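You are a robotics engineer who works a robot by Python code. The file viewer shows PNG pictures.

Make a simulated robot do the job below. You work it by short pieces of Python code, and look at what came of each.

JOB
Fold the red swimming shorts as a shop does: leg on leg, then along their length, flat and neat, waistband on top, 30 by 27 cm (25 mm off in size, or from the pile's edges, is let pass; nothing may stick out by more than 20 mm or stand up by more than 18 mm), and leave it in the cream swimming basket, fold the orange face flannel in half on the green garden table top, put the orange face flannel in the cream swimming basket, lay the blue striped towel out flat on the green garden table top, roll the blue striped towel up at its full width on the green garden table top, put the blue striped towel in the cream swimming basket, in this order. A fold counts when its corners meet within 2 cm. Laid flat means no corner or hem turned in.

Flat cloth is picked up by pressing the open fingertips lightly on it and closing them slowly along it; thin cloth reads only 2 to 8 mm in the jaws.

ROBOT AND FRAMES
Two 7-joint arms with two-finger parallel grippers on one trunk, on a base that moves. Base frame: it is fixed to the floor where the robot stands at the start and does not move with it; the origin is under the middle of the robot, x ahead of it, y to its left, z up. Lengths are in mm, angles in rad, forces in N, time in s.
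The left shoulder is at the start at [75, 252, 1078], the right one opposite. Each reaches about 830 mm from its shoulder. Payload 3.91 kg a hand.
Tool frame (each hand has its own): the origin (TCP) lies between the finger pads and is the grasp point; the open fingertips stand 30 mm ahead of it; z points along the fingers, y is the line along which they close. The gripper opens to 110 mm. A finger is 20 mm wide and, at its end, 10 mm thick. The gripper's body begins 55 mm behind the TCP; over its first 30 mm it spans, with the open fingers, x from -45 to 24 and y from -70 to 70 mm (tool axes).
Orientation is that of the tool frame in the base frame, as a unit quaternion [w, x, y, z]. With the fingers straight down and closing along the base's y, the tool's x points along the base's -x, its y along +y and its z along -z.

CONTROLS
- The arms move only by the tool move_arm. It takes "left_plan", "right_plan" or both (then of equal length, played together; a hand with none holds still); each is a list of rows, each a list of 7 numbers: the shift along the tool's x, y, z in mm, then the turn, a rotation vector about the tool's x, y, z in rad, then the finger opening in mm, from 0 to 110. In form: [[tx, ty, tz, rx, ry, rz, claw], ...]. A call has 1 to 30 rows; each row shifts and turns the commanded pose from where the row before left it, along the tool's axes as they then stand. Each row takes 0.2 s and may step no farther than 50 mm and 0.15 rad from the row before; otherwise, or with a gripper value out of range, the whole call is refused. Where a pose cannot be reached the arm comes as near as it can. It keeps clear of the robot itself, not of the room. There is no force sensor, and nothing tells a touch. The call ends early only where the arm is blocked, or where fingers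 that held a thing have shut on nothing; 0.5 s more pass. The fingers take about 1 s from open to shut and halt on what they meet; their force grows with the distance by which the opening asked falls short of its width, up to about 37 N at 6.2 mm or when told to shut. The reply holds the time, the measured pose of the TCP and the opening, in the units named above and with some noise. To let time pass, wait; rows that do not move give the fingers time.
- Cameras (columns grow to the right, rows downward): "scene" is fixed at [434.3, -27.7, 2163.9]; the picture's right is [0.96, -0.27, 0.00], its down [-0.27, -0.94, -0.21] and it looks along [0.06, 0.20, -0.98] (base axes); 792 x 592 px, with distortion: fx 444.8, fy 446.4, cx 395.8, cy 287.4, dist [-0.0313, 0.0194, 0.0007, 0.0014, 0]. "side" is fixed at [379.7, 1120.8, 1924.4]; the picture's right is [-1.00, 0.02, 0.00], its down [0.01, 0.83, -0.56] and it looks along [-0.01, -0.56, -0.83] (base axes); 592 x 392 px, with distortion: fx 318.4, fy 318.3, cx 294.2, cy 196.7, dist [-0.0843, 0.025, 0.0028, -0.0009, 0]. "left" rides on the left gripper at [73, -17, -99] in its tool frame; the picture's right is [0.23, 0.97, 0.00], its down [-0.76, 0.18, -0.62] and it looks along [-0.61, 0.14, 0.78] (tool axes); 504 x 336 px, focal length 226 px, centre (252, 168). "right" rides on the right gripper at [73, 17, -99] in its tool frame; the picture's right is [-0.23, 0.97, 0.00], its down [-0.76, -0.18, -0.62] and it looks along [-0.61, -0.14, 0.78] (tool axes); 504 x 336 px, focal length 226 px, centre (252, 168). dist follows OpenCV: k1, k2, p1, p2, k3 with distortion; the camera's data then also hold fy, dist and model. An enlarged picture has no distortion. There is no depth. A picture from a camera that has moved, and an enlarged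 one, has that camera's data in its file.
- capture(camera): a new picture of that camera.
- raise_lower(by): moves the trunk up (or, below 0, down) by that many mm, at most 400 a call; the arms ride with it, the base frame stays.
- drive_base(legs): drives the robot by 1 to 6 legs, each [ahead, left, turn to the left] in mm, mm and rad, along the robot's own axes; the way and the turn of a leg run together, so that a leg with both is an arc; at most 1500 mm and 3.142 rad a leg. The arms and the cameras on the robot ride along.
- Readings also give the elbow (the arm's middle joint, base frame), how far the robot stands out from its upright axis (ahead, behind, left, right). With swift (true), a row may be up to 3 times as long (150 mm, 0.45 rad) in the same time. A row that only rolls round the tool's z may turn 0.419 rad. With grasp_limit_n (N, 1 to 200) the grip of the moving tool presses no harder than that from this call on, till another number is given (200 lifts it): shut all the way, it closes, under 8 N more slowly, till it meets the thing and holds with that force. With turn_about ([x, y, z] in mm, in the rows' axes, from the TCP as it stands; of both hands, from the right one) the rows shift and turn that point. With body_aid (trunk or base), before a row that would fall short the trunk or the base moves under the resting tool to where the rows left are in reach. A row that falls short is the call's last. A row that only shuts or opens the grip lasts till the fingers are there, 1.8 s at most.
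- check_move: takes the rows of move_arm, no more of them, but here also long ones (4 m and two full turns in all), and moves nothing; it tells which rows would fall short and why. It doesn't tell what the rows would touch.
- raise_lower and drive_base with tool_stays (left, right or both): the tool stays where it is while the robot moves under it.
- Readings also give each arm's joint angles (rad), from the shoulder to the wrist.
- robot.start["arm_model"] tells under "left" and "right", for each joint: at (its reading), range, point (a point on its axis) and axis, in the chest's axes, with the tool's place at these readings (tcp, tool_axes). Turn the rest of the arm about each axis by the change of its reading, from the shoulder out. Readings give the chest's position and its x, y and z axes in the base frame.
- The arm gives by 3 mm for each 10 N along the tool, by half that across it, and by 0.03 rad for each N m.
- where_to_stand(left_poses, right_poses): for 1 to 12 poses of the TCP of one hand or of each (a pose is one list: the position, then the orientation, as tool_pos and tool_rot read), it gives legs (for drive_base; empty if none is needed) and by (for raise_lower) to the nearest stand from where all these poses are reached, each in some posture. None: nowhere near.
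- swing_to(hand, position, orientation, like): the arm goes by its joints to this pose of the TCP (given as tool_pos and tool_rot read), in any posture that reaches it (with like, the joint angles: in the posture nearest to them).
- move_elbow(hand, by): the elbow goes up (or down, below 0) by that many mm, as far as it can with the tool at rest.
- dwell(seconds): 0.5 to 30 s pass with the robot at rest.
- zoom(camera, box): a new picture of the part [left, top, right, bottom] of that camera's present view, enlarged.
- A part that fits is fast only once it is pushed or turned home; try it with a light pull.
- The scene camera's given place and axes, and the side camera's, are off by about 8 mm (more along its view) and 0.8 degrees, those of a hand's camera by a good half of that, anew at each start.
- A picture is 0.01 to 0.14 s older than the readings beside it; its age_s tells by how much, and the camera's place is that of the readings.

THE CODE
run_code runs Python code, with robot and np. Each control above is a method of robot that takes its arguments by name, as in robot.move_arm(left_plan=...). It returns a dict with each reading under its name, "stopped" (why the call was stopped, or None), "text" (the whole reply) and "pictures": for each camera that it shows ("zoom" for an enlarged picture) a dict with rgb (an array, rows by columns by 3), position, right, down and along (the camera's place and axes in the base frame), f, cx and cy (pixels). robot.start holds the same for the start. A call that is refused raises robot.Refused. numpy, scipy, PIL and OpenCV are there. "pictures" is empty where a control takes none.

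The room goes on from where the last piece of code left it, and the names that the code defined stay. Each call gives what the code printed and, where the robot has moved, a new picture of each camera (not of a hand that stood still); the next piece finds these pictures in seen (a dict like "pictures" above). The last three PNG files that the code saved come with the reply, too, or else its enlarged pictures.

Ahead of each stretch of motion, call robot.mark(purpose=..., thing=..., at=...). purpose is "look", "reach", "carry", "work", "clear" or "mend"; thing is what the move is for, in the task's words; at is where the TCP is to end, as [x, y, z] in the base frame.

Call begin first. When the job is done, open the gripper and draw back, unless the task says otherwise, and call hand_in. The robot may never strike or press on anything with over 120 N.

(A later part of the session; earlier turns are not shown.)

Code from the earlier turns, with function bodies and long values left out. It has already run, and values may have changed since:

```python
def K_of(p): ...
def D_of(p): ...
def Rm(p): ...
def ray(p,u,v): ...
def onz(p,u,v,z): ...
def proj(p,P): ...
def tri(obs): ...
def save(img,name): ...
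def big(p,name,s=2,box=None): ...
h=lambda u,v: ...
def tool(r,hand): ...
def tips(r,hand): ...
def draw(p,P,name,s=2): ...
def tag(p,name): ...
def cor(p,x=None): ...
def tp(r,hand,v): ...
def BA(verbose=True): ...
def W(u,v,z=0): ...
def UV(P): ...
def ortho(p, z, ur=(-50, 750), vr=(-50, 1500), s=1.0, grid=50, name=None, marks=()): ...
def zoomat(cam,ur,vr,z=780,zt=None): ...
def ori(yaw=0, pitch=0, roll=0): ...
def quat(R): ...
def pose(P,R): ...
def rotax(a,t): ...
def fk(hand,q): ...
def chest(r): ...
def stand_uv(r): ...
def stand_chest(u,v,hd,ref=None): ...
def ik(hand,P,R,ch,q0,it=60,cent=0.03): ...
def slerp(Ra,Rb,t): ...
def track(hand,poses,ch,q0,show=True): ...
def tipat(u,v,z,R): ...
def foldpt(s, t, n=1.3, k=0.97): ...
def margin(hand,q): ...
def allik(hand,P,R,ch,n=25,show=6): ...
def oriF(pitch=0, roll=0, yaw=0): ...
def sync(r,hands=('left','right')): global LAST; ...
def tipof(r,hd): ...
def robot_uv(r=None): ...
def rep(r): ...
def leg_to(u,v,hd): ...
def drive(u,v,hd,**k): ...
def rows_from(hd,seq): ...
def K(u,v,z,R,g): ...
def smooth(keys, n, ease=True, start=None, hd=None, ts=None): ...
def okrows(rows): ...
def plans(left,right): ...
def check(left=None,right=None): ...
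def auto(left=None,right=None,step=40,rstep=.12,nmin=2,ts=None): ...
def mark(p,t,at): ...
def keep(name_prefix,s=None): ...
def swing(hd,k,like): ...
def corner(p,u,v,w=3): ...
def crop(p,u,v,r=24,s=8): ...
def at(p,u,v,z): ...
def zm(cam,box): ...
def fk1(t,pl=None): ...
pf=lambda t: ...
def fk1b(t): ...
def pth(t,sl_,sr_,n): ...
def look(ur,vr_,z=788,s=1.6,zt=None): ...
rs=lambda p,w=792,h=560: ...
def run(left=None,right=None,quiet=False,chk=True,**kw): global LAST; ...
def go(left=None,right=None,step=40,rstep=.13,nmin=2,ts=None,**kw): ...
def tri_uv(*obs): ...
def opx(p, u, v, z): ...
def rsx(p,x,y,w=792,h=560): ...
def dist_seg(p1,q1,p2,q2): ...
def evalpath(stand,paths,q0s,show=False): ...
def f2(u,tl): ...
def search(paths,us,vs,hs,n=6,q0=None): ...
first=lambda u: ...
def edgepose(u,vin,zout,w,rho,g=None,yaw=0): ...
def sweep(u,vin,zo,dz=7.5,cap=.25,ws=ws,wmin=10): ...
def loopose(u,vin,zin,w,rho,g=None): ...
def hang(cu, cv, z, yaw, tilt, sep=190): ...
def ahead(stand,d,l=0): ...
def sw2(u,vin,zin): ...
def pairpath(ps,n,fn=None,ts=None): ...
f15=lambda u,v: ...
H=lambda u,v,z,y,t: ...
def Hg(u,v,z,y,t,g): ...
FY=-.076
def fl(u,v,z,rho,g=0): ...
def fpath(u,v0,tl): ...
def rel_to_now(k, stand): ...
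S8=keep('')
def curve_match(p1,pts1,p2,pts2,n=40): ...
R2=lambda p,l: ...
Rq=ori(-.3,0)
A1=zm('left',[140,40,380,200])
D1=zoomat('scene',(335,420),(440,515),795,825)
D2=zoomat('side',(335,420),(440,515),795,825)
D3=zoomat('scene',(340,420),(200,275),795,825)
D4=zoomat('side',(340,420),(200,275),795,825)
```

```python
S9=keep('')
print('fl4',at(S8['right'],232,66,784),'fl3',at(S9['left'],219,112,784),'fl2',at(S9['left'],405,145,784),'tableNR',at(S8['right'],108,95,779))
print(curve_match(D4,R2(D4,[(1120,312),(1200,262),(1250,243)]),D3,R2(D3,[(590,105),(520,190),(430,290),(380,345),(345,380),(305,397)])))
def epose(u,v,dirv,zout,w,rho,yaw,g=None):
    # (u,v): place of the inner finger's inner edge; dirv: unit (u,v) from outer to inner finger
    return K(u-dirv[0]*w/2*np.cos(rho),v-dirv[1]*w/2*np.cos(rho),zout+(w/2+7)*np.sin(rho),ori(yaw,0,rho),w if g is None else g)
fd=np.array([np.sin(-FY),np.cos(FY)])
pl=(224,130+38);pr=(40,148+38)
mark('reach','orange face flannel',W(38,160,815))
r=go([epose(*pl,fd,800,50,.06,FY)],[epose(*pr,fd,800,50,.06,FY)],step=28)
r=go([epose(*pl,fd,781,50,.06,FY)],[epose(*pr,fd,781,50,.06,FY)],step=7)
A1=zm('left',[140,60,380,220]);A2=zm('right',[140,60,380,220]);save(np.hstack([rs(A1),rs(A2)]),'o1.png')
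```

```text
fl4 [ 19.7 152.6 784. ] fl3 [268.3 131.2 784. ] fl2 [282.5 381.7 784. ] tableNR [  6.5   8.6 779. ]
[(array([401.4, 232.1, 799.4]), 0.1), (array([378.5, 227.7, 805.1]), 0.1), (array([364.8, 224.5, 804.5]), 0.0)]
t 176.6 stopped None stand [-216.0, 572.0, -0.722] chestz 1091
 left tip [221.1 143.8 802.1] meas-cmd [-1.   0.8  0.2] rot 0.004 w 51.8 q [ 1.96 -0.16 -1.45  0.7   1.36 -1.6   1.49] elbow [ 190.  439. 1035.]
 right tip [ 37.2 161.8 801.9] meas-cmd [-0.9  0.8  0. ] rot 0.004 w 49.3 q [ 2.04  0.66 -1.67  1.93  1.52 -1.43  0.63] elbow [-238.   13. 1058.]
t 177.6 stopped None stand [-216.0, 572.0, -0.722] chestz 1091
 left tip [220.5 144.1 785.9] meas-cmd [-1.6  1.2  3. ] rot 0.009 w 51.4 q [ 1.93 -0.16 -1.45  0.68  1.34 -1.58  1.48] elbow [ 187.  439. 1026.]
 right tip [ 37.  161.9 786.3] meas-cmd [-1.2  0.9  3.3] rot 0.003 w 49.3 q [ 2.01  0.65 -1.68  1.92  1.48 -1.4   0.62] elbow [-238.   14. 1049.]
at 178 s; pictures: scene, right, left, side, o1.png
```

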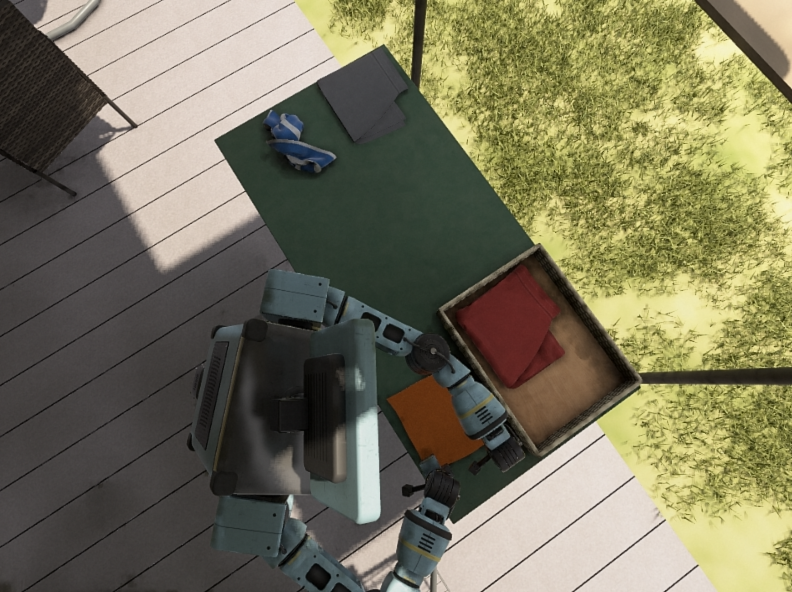

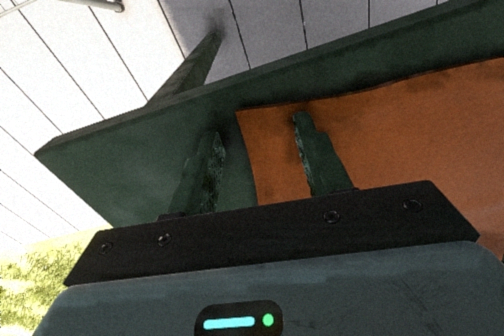

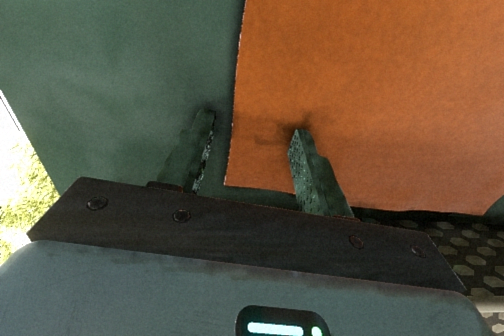

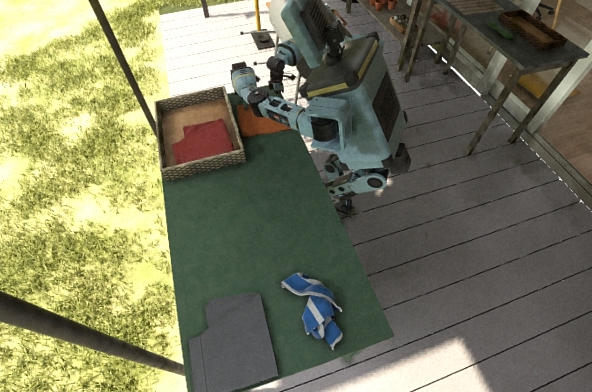

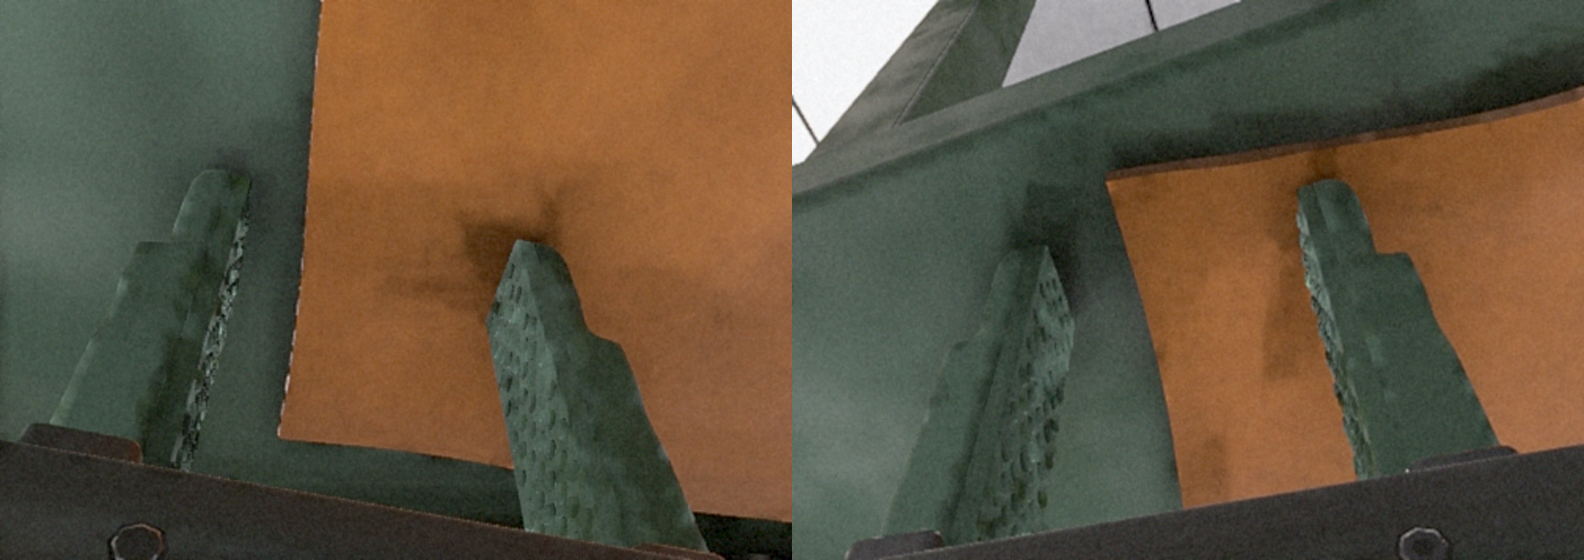

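```python
mark('work','orange face flannel',W(40,183,815))
ws3=[45,40,35,30,25,20,15,10,0,0,0]
sw3=lambda p:[epose(*p,fd,782.6,max(w,6),min(.14,np.arcsin(3.6/(max(w,6)+7))),FY,g=w) for w in ws3]
r=run(sw3(pl),sw3(pr))
A1=zm('left',[140,40,380,200]);A2=zm('right',[140,40,380,200]);save(np.hstack([rs(A1),rs(A2)]),'o1.png')
```

```text
t 179.9 stopped None stand [-216.0, 572.0, -0.722] chestz 1091
 left tip [222.4 165.7 786.3] meas-cmd [-1.3  0.7  2.3] rot 0.004 w 6.3 q [ 1.93 -0.14 -1.46  0.71  1.34 -1.66  1.49] elbow [ 192.  442. 1025.]
 right tip [ 39.  182.4 787.5] meas-cmd [-1.  -0.5  3.5] rot 0.009 w 5.6 q [ 1.99  0.65 -1.65  1.93  1.53 -1.38  0.62] elbow [-238.   14. 1043.]
at 180 s; pictures: scene, right, left, side, o1.png
```

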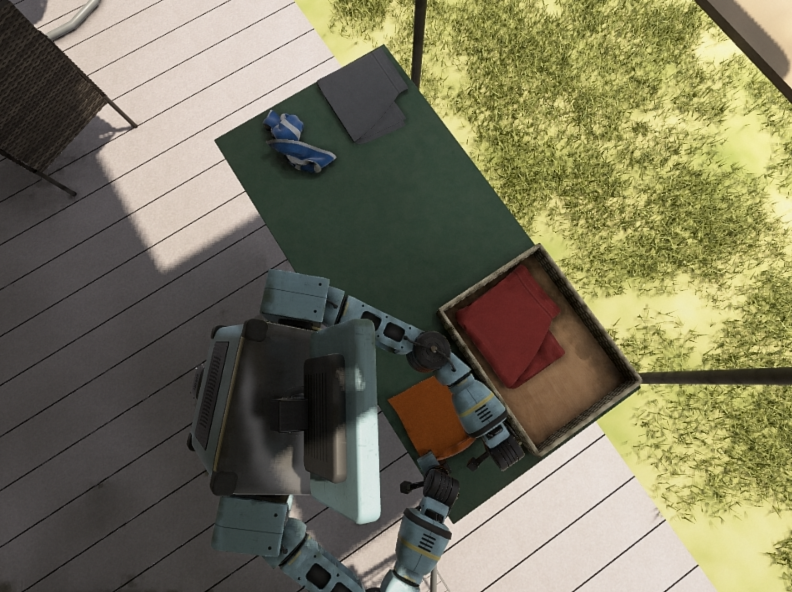

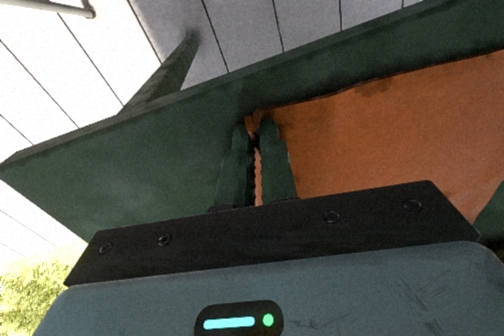

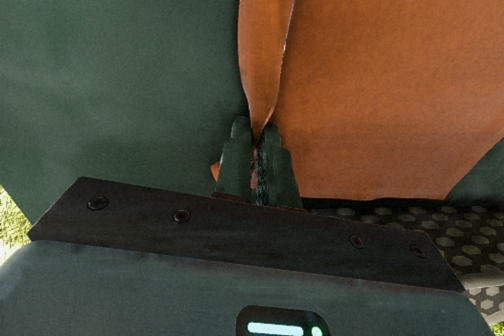

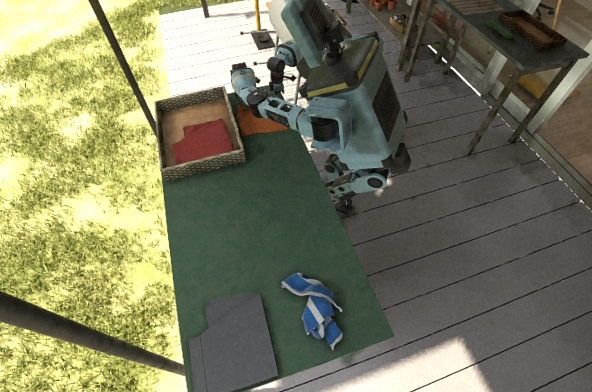

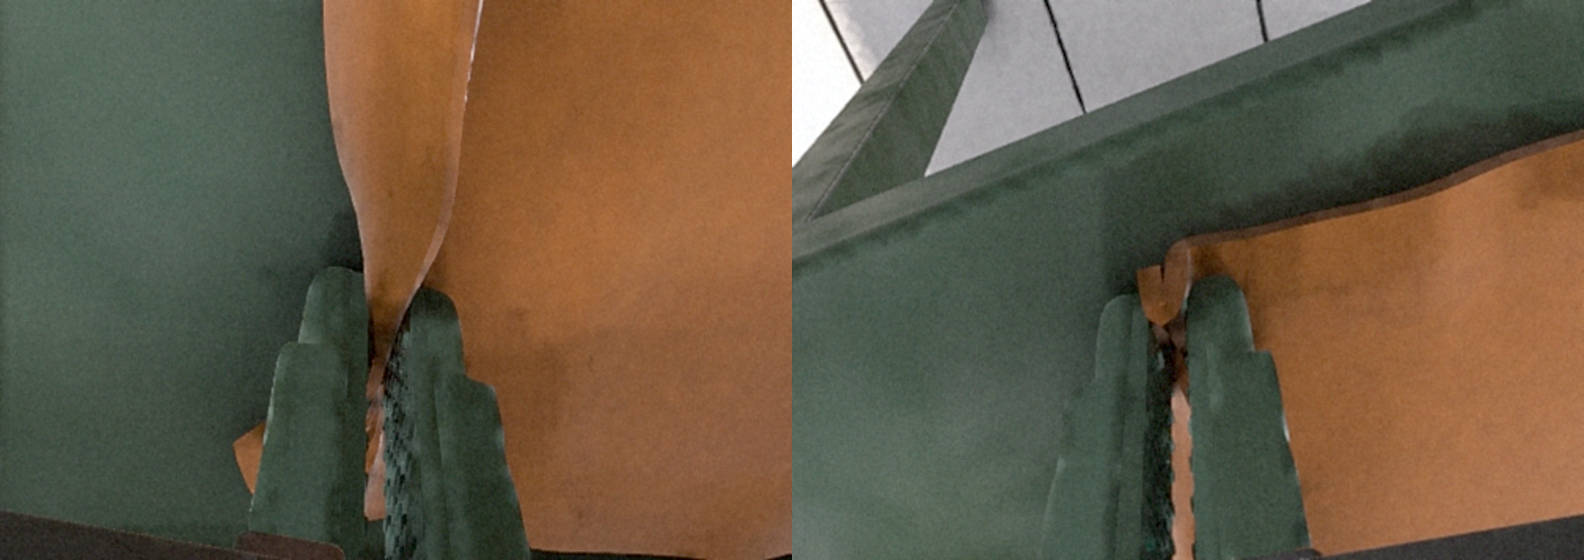

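```python
e_l=np.array(pl)-38*fd;e_r=np.array(pr)-38*fd
def fk_(e,d,z,rho,g=0): return K(*(e+fd*d),z,ori(FY,0,rho),g)
mark('work','orange face flannel',W(52,345,830))
Lk=[fk_(e_l,45,808,.1),fk_(e_l,80,842,0),fk_(e_l,124,860,-.2),fk_(e_l,165,838,-.45),fk_(e_l,194,806,-.6)]
Rk=[fk_(e_r,45,808,.1),fk_(e_r,80,842,0),fk_(e_r,124,860,-.2),fk_(e_r,165,838,-.4),fk_(e_r,194,806,-.5)]
r=go(Lk,Rk,step=18)
zs,zd=look((-10,310),(200,450),z=790,s=2.5)
A1=zm('left',[100,0,420,213]);A2=zm('right',[100,0,420,213]);save(np.hstack([rs(A1),rs(A2)]),'o3.png')
```

```text
t 184.4 stopped None stand [-216.0, 572.0, -0.722] chestz 1091
 left tip [235.7 324.2 806.7] meas-cmd [-0.2  0.6  0.7] rot 0.002 w 6.3 q [ 1.64  0.87 -1.31  2.1   1.09 -1.05  1.87] elbow [319. 747. 979.]
 right tip [ 51.1 342.1 806.2] meas-cmd [-0.7  0.4  0.3] rot 0.004 w 3.8 q [ 2.21 -0.13 -1.88  1.93  1.47 -1.72  1.42] elbow [ -38.  172. 1103.]
at 184 s; pictures: scene, right, left, side, o1.png, o2.png, o3.png
```

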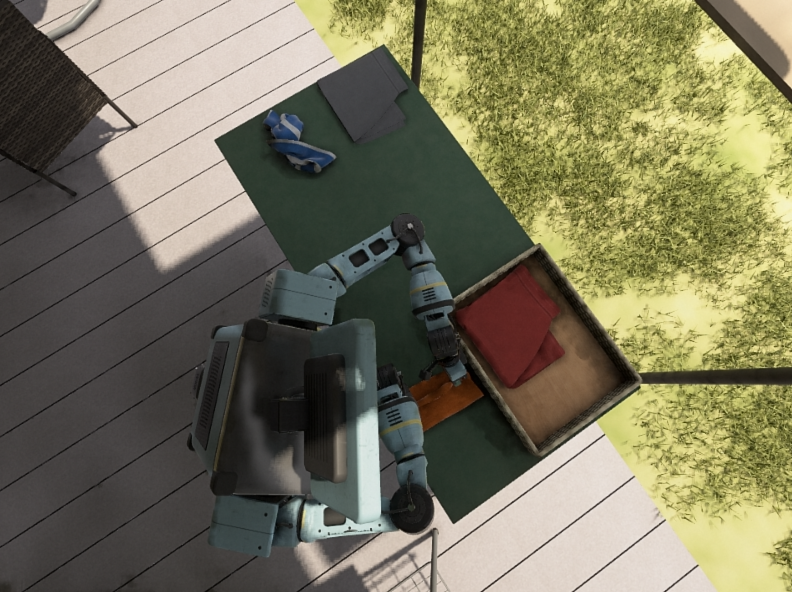

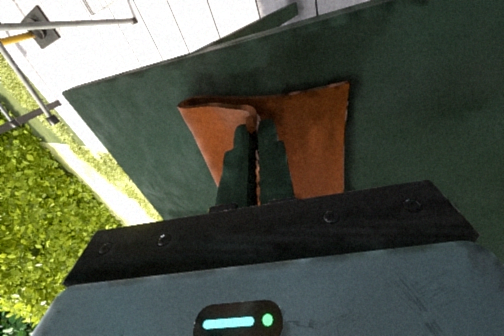

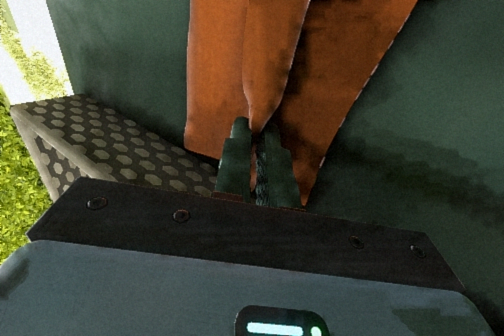

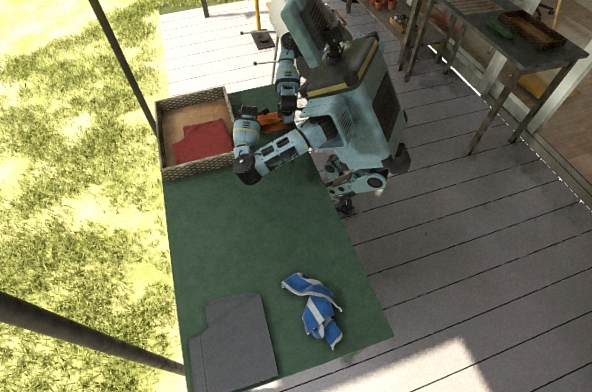

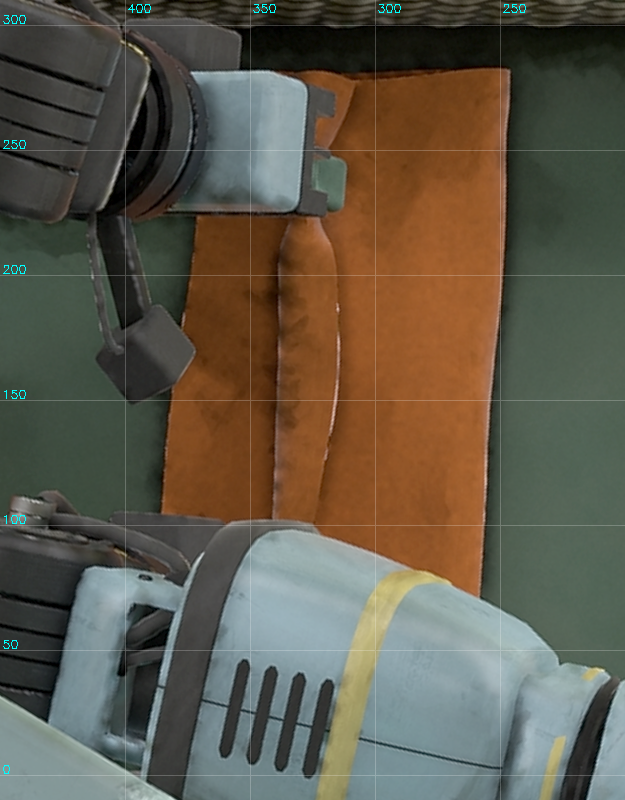

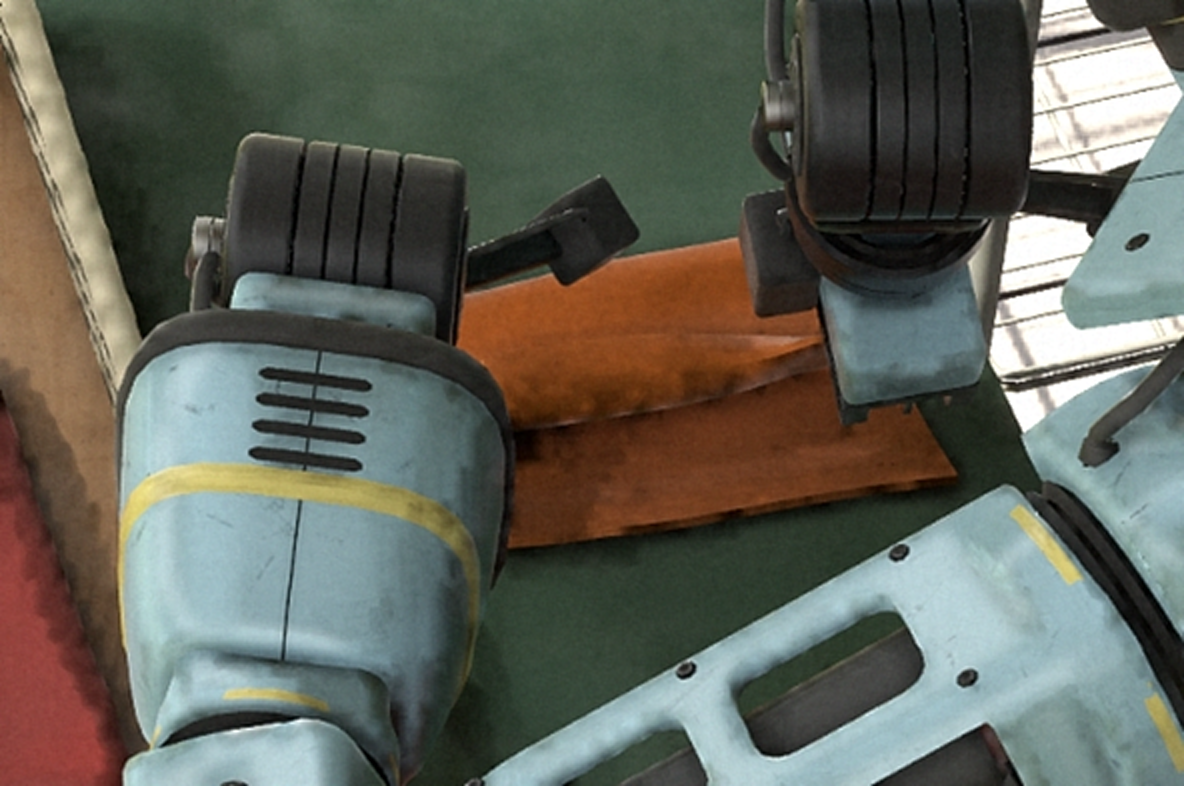

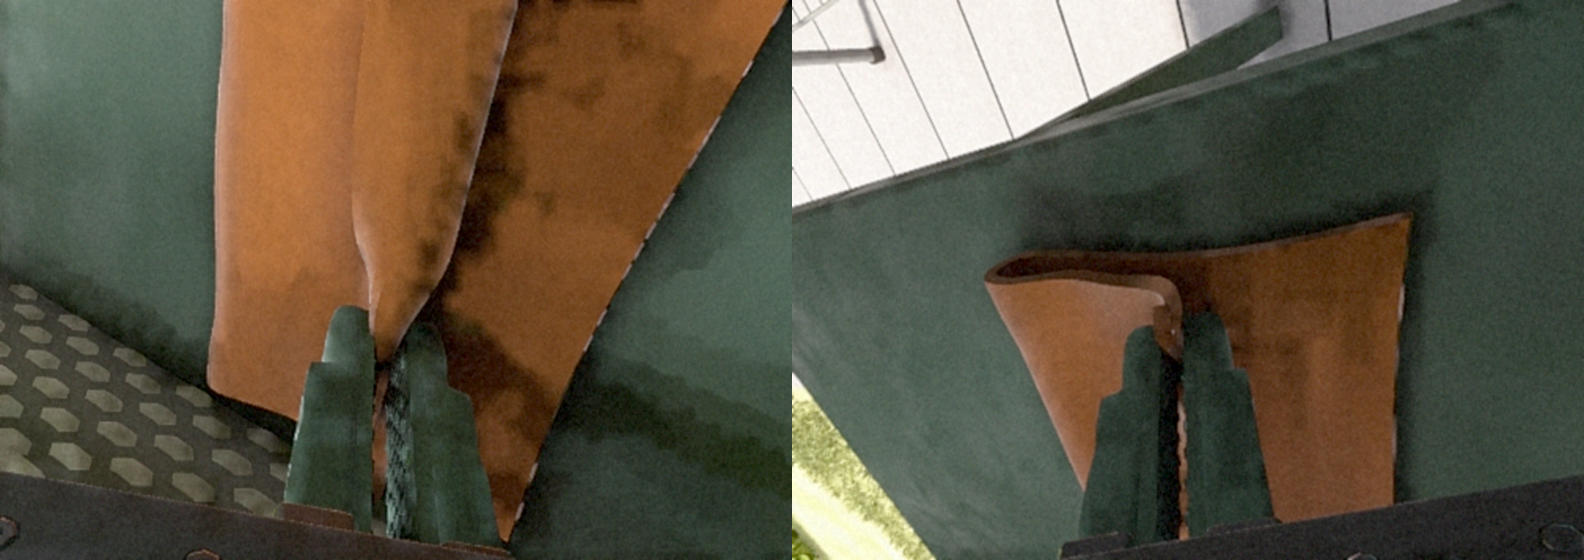

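```python
mark('work','orange face flannel',W(54,367,830))
r=go([fk_(e_l,212,802,-.6)],[fk_(e_r,219,802,-.5)],step=8)
zs,zd=look((-10,310),(200,450),z=790,s=2.5)
print(at(tag(seen['right'],'right'),349,82,785))
```

```text
t 185.7 stopped None stand [-216.0, 572.0, -0.722] chestz 1091
 left tip [237.1 341.6 802. ] meas-cmd [-0.1  0.   0. ] rot 0.002 w 6.3 q [ 1.61  0.92 -1.3   2.14  1.09 -1.03  1.86] elbow [317. 766. 980.]
 right tip [ 53.1 367.2 802.3] meas-cmd [-0.7  0.6  0.4] rot 0.005 w 3.8 q [ 2.18 -0.2  -1.88  1.89  1.48 -1.74  1.45] elbow [ -27.  193. 1095.]
[ 32.2 393.2 785. ]
at 186 s; pictures: scene, right, left, side, o1.png, o2.png
```

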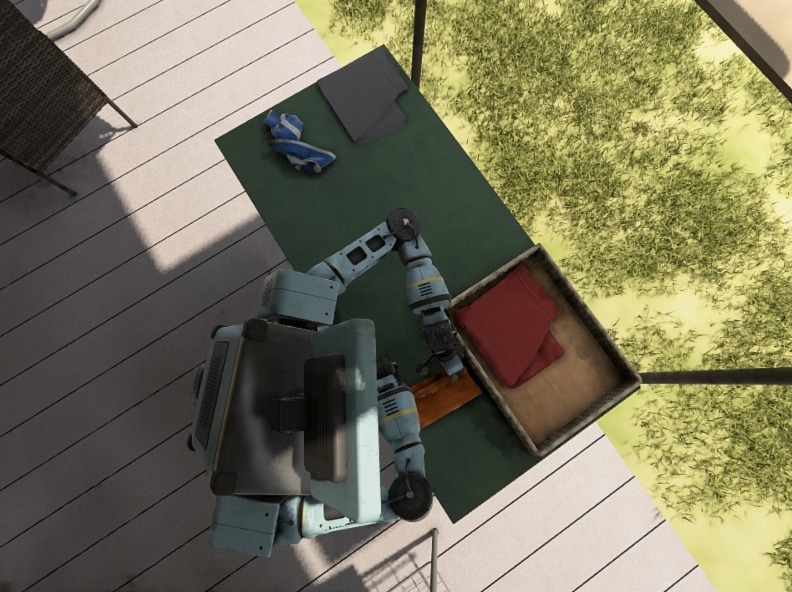

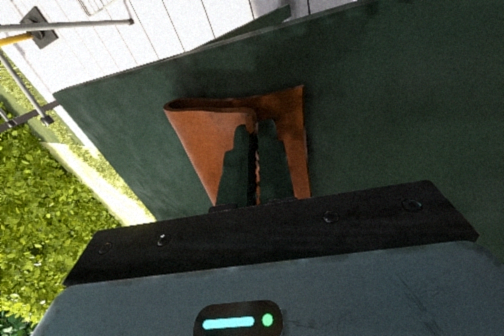

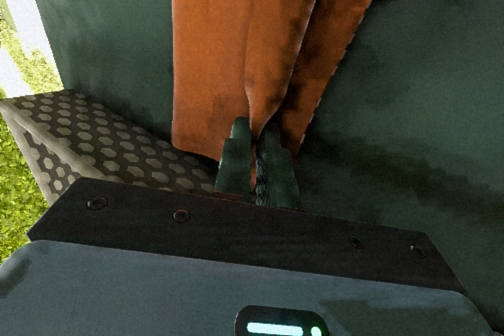

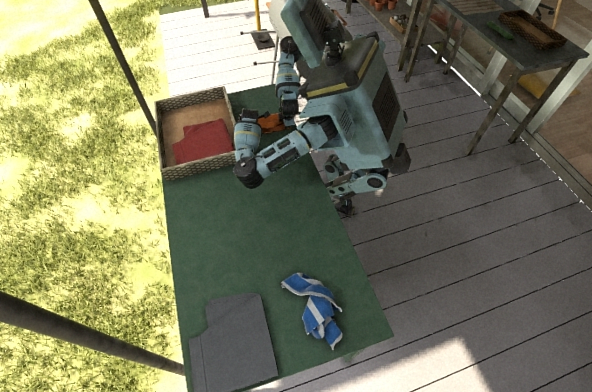

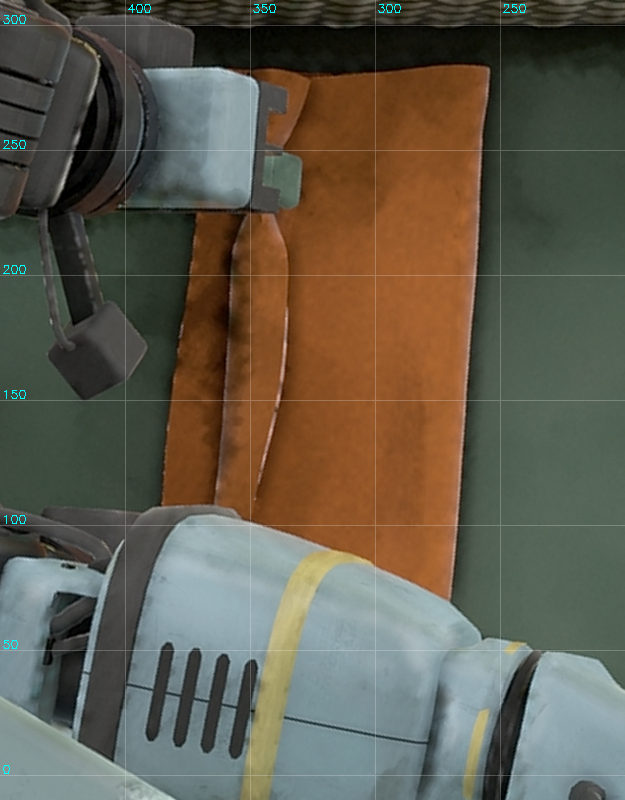

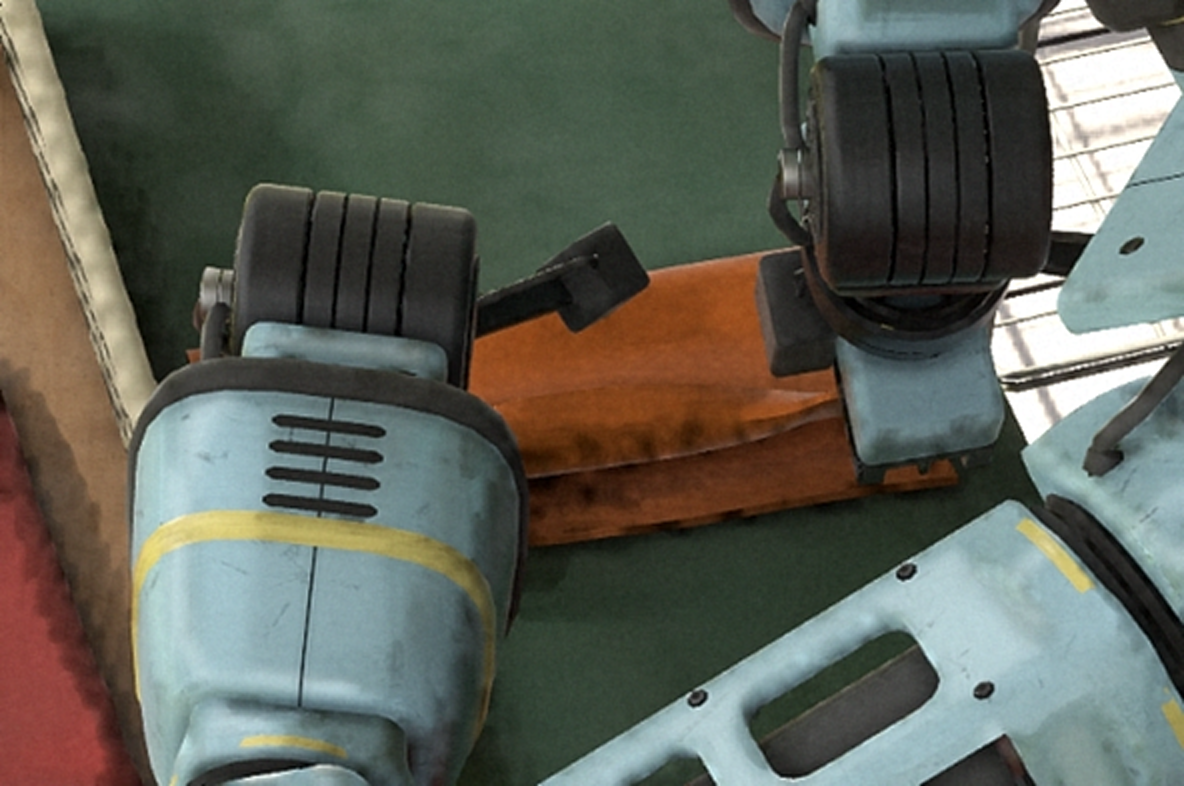

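```python
mark('clear','orange face flannel',W(70,390,900))
Ls=[fk_(e_l,212,802,-.6,14),fk_(e_l,213,802,-.58,22)];Rs=[fk_(e_r,219,802,-.5,14),fk_(e_r,220,802,-.48,22)]
Ls+=smooth([fk_(e_l,238,799,-.4,22),fk_(e_l,262,797,-.25,22),fk_(e_l,270,815,-.2,22),fk_(e_l,255,885,-.1,40)],13,start=Ls[-1],ts=[.28,.5,.66,1])
Rs+=smooth([fk_(e_r,242,799,-.33,22),fk_(e_r,264,797,-.2,22),fk_(e_r,272,815,-.15,22),fk_(e_r,245,885,-.05,40)],13,start=Rs[-1],ts=[.28,.5,.66,1])
r=run(Ls,Rs)
zs,zd=look((-10,310),(200,450),z=790,s=2.5)
A1=zm('left',[100,0,420,213]);A2=zm('right',[100,0,420,213]);save(np.hstack([rs(A1),rs(A2)]),'o3.png')
```

```text
t 194.1 stopped None stand [-216.0, 572.0, -0.722] chestz 1091
 left tip [240.3 385.6 885.4] meas-cmd [-0.2  1.2  0.4] rot 0.002 w 40.2 q [ 1.94  0.75 -1.29  2.04  1.5  -1.68  1.9 ] elbow [ 334.  695. 1044.]
 right tip [ 55.3 393.3 884.9] meas-cmd [-0.3  1.  -0.1] rot 0.005 w 40.6 q [ 2.19  0.05 -1.56  2.01  1.64 -1.61  1.32] elbow [ -71.  124. 1108.]
at 194 s; pictures: scene, right, left, side, o1.png, o2.png, o3.png
```

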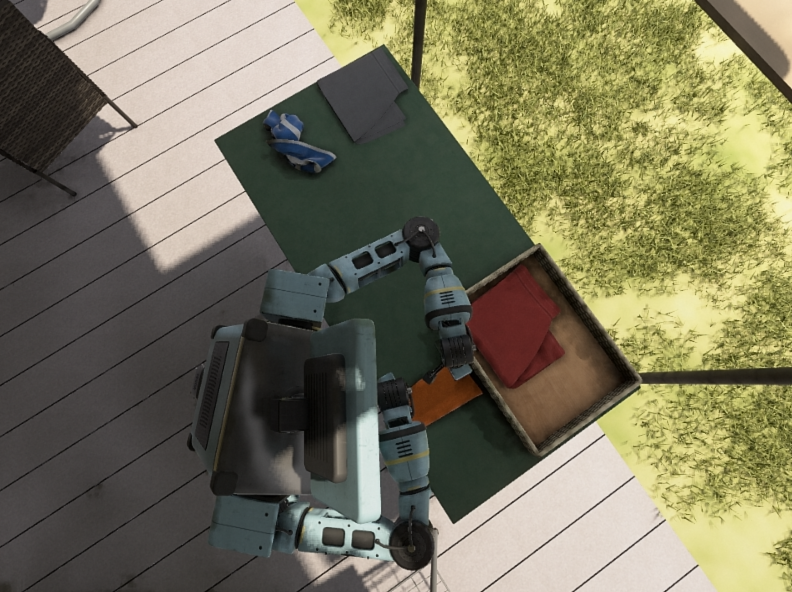

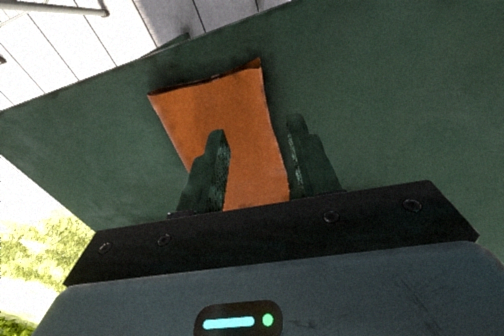

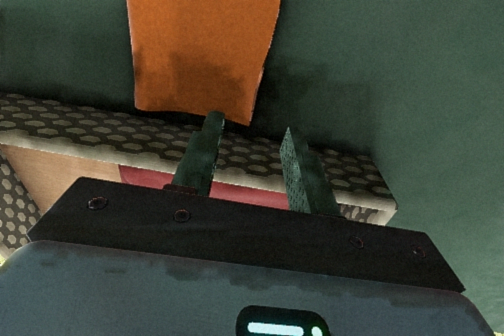

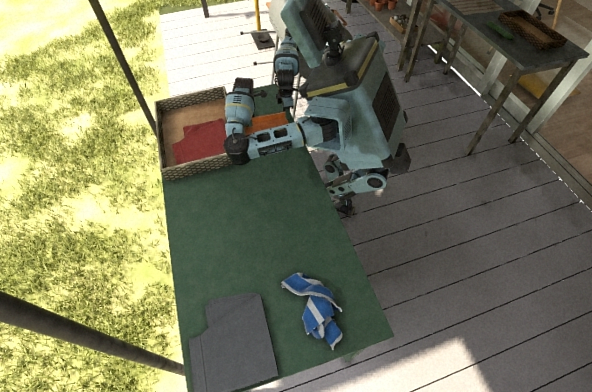

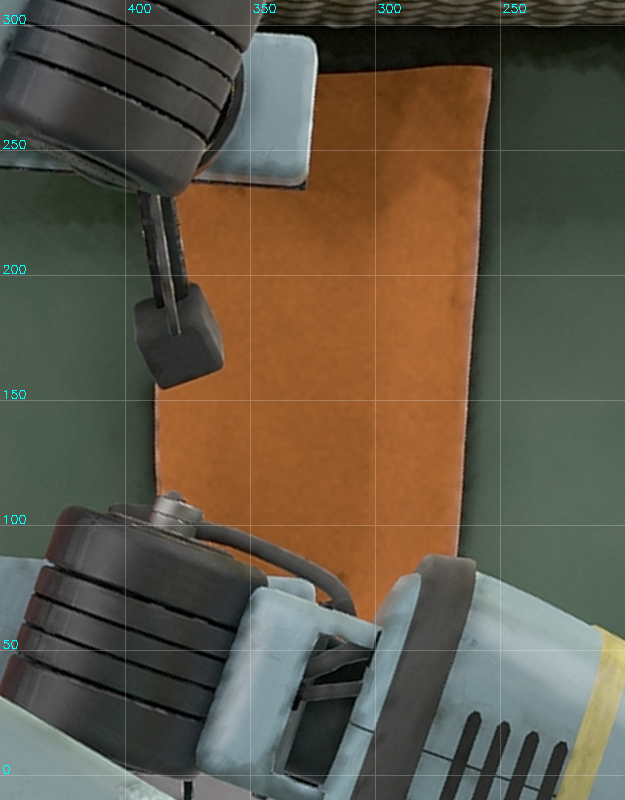

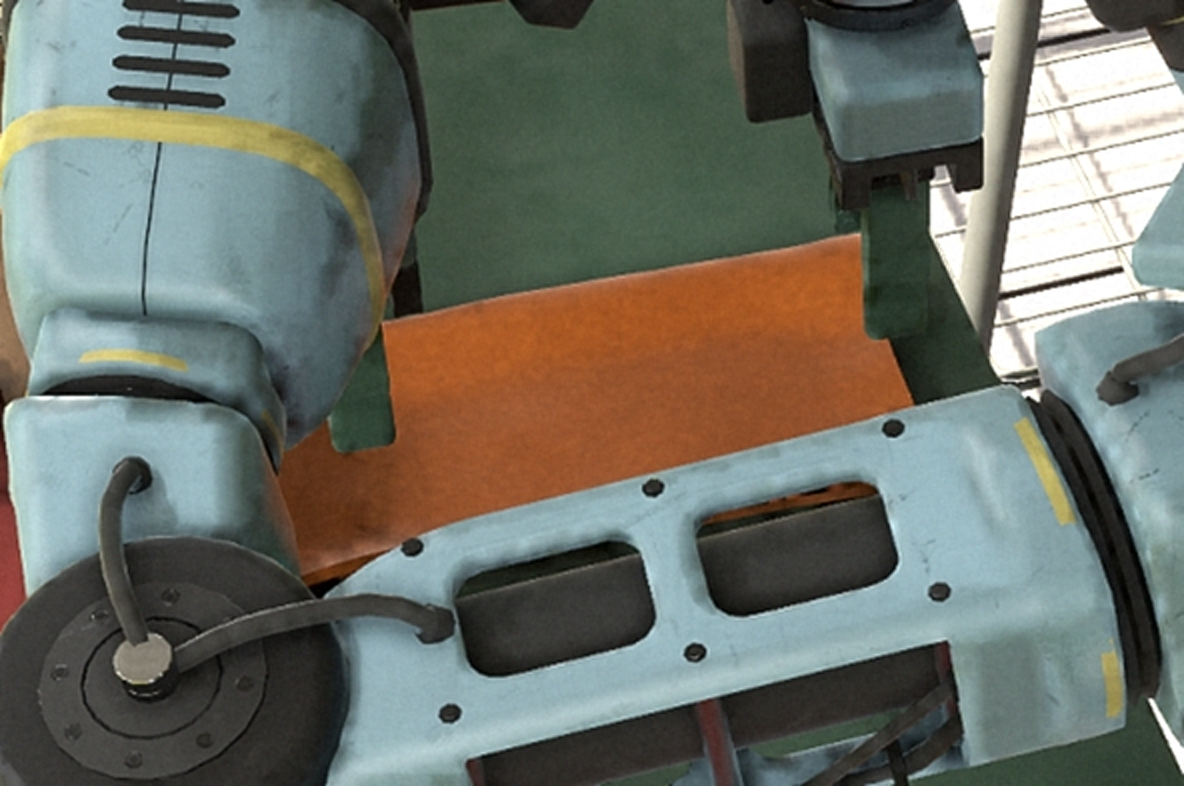

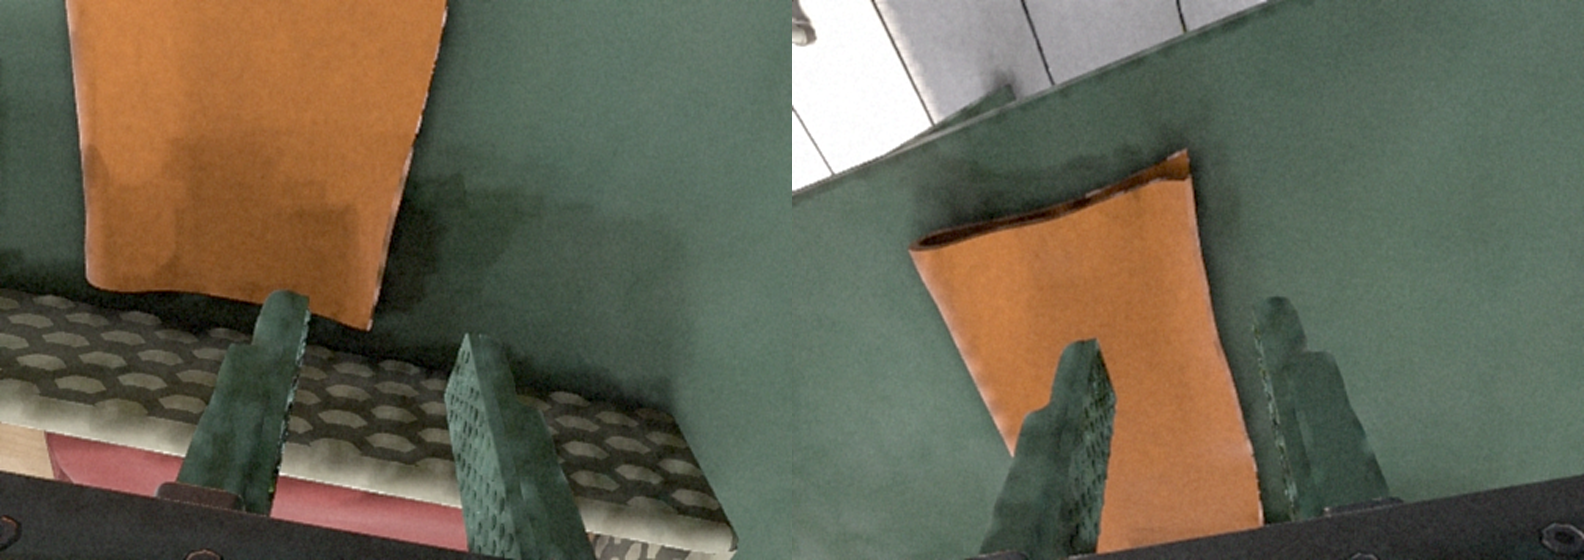

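```python
S10=keep('')
print('near corners',at(S10['right'],259,58,785),at(S10['right'],261,68,790),'fold',at(S10['right'],149,94,788),'far',at(S10['left'],250,125,789),at(S10['left'],135,108,789))
def gp(u,v,ang,zout,w,rho,side,g=None):
    # inner finger's inner edge at (u,v); ang: heading from outer to inner finger; rho>0: fingers lean along ang; side +1: camera to the right of ang, -1: to the left
    dv=np.array([np.cos(ang),np.sin(ang)])
    R=ori(ang+side*np.pi/2,0,-side*rho)
    return K(u-dv[0]*w/2*np.cos(rho),v-dv[1]*w/2*np.cos(rho),zout+(w/2+7)*np.sin(rho),R,w if g is None else g)
pf_=(74,331)
kk=gp(*pf_,FY,803,52,.12,1)
park=K(*ahead(robot_uv(),430,260),960,ori(robot_uv()[2],.15),60)
mark('reach','orange face flannel',W(48,333,815))
r=go([K(255,430,920,ori(-.3,.05),50),park],[K(52,350,865,ori(.9,0,-.05),52),kk],step=35,ts=[.55,1])
r=go(None,[gp(*pf_,FY,782,52,.12,1)],step=7)
A2=zm('right',[100,30,420,243]);save(rs(A2),'o1.png')
```

```text
near corners [ 34.2 395.6 785. ] [ 41.8 395.4 790. ] fold [ 33.4 276.1 788. ] far [283.2 379.2 789. ] [288.2 249.6 789. ]
t 198.1 stopped None stand [-216.0, 572.0, -0.722] chestz 1092
 left tip [278.6 484.2 960.5] meas-cmd [0.1 1.3 0.5] rot 0.005 w 59.5 q [ 2.07  1.04 -1.18  2.22  1.63 -1.8   1.16] elbow [ 327.  791. 1084.]
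 right tip [ 47.  333.1 807. ] meas-cmd [-1.1  0.1  0.1] rot 0.005 w 50.8 q [ 2.07  0.29 -1.72  2.15  1.34 -1.42 -0.32] elbow [-128.   68. 1063.]
t 199.1 stopped None stand [-216.0, 572.0, -0.722] chestz 1092
 left tip [278.3 483.8 960.8] meas-cmd [-0.2  1.   0.8] rot 0.005 w 59.5 q [ 2.07  1.04 -1.18  2.22  1.63 -1.8   1.16] elbow [ 328.  790. 1084.]
 right tip [ 47.5 332.8 788.1] meas-cmd [-0.6 -0.2  2.2] rot 0.007 w 50.8 q [ 2.04  0.28 -1.75  2.14  1.29 -1.4  -0.32] elbow [-129.   69. 1051.]
at 199 s; pictures: scene, right, left, side, o1.png
```

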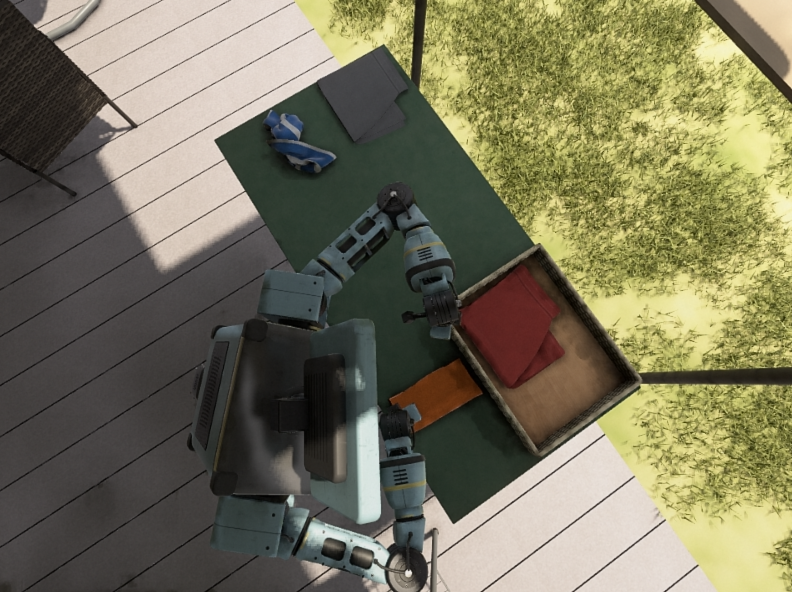

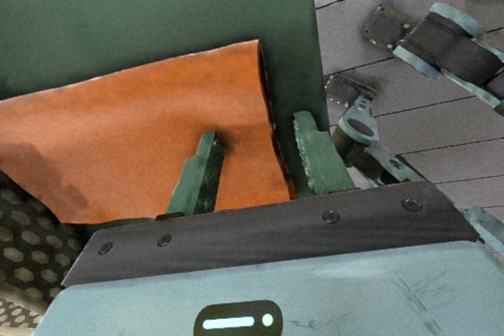

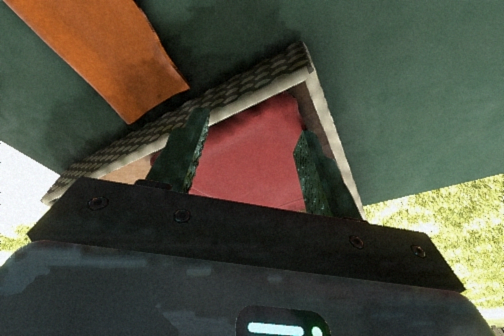

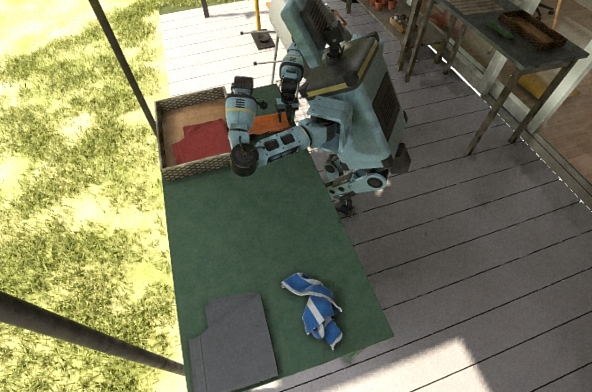

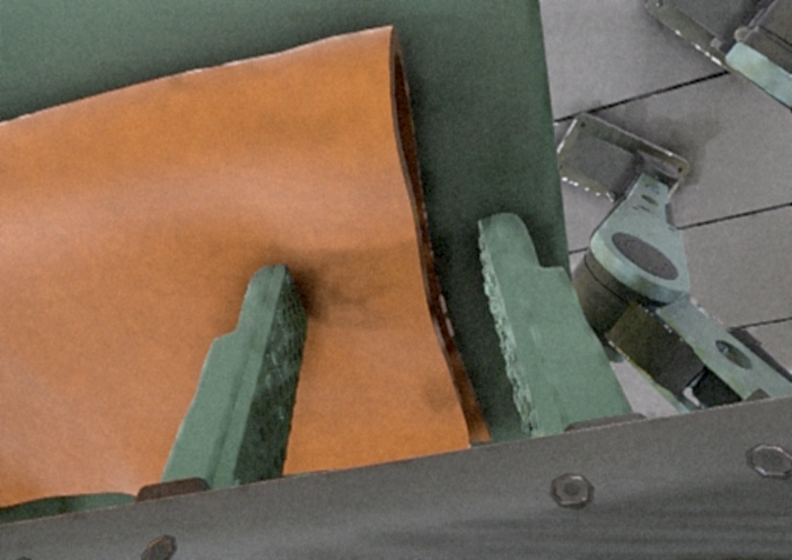

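```python
mark('work','orange face flannel',W(68,331,818))
ws4=[46,40,34,28,22,16,10,0,0,0]
r=run(None,[gp(*pf_,FY,783,max(w,10),min(.3,np.arcsin(7/(max(w,10)+7))),1,g=w) for w in ws4])
Rh=lambda t,y=0:ori(np.pi/2+y,0,-t)
mark('carry','orange face flannel',W(130,300,1000))
r=go(None,[K(72,331,815,Rh(.25,FY),0),K(100,328,885,Rh(.15,FY),0),K(135,322,975,Rh(.15,FY),0)],step=25)
A2=zm('right',[100,30,420,243]);A4=zoomat('side',(30,300),(250,400),780,980);save(np.hstack([rs(A2),rs(A4)]),'o1.png')
```

```text
t 201.8 stopped None stand [-216.0, 572.0, -0.722] chestz 1092
 left tip [278.3 484.  960.6] meas-cmd [-0.1  1.1  0.6] rot 0.005 w 59.5 q [ 2.07  1.04 -1.18  2.22  1.63 -1.8   1.16] elbow [ 328.  790. 1084.]
 right tip [ 68.6 331.8 790. ] meas-cmd [-0.7  0.5  3.4] rot 0.005 w 8.0 q [ 2.02  0.31 -1.77  2.2   1.07 -1.36 -0.25] elbow [-135.   64. 1046.]
t 204.4 stopped None stand [-216.0, 572.0, -0.722] chestz 1093
 left tip [278.6 483.9 960.6] meas-cmd [0.2 1.  0.6] rot 0.005 w 59.5 q [ 2.07  1.04 -1.19  2.22  1.63 -1.8   1.16] elbow [ 328.  792. 1086.]
 right tip [133.9 322.8 975. ] meas-cmd [-1.1  0.8  0. ] rot 0.001 w 7.3 q [ 2.32  0.17 -1.45  1.8   1.68 -1.6  -0.57] elbow [-105.   98. 1153.]
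at 205 s; pictures: scene, right, side, o1.png
```

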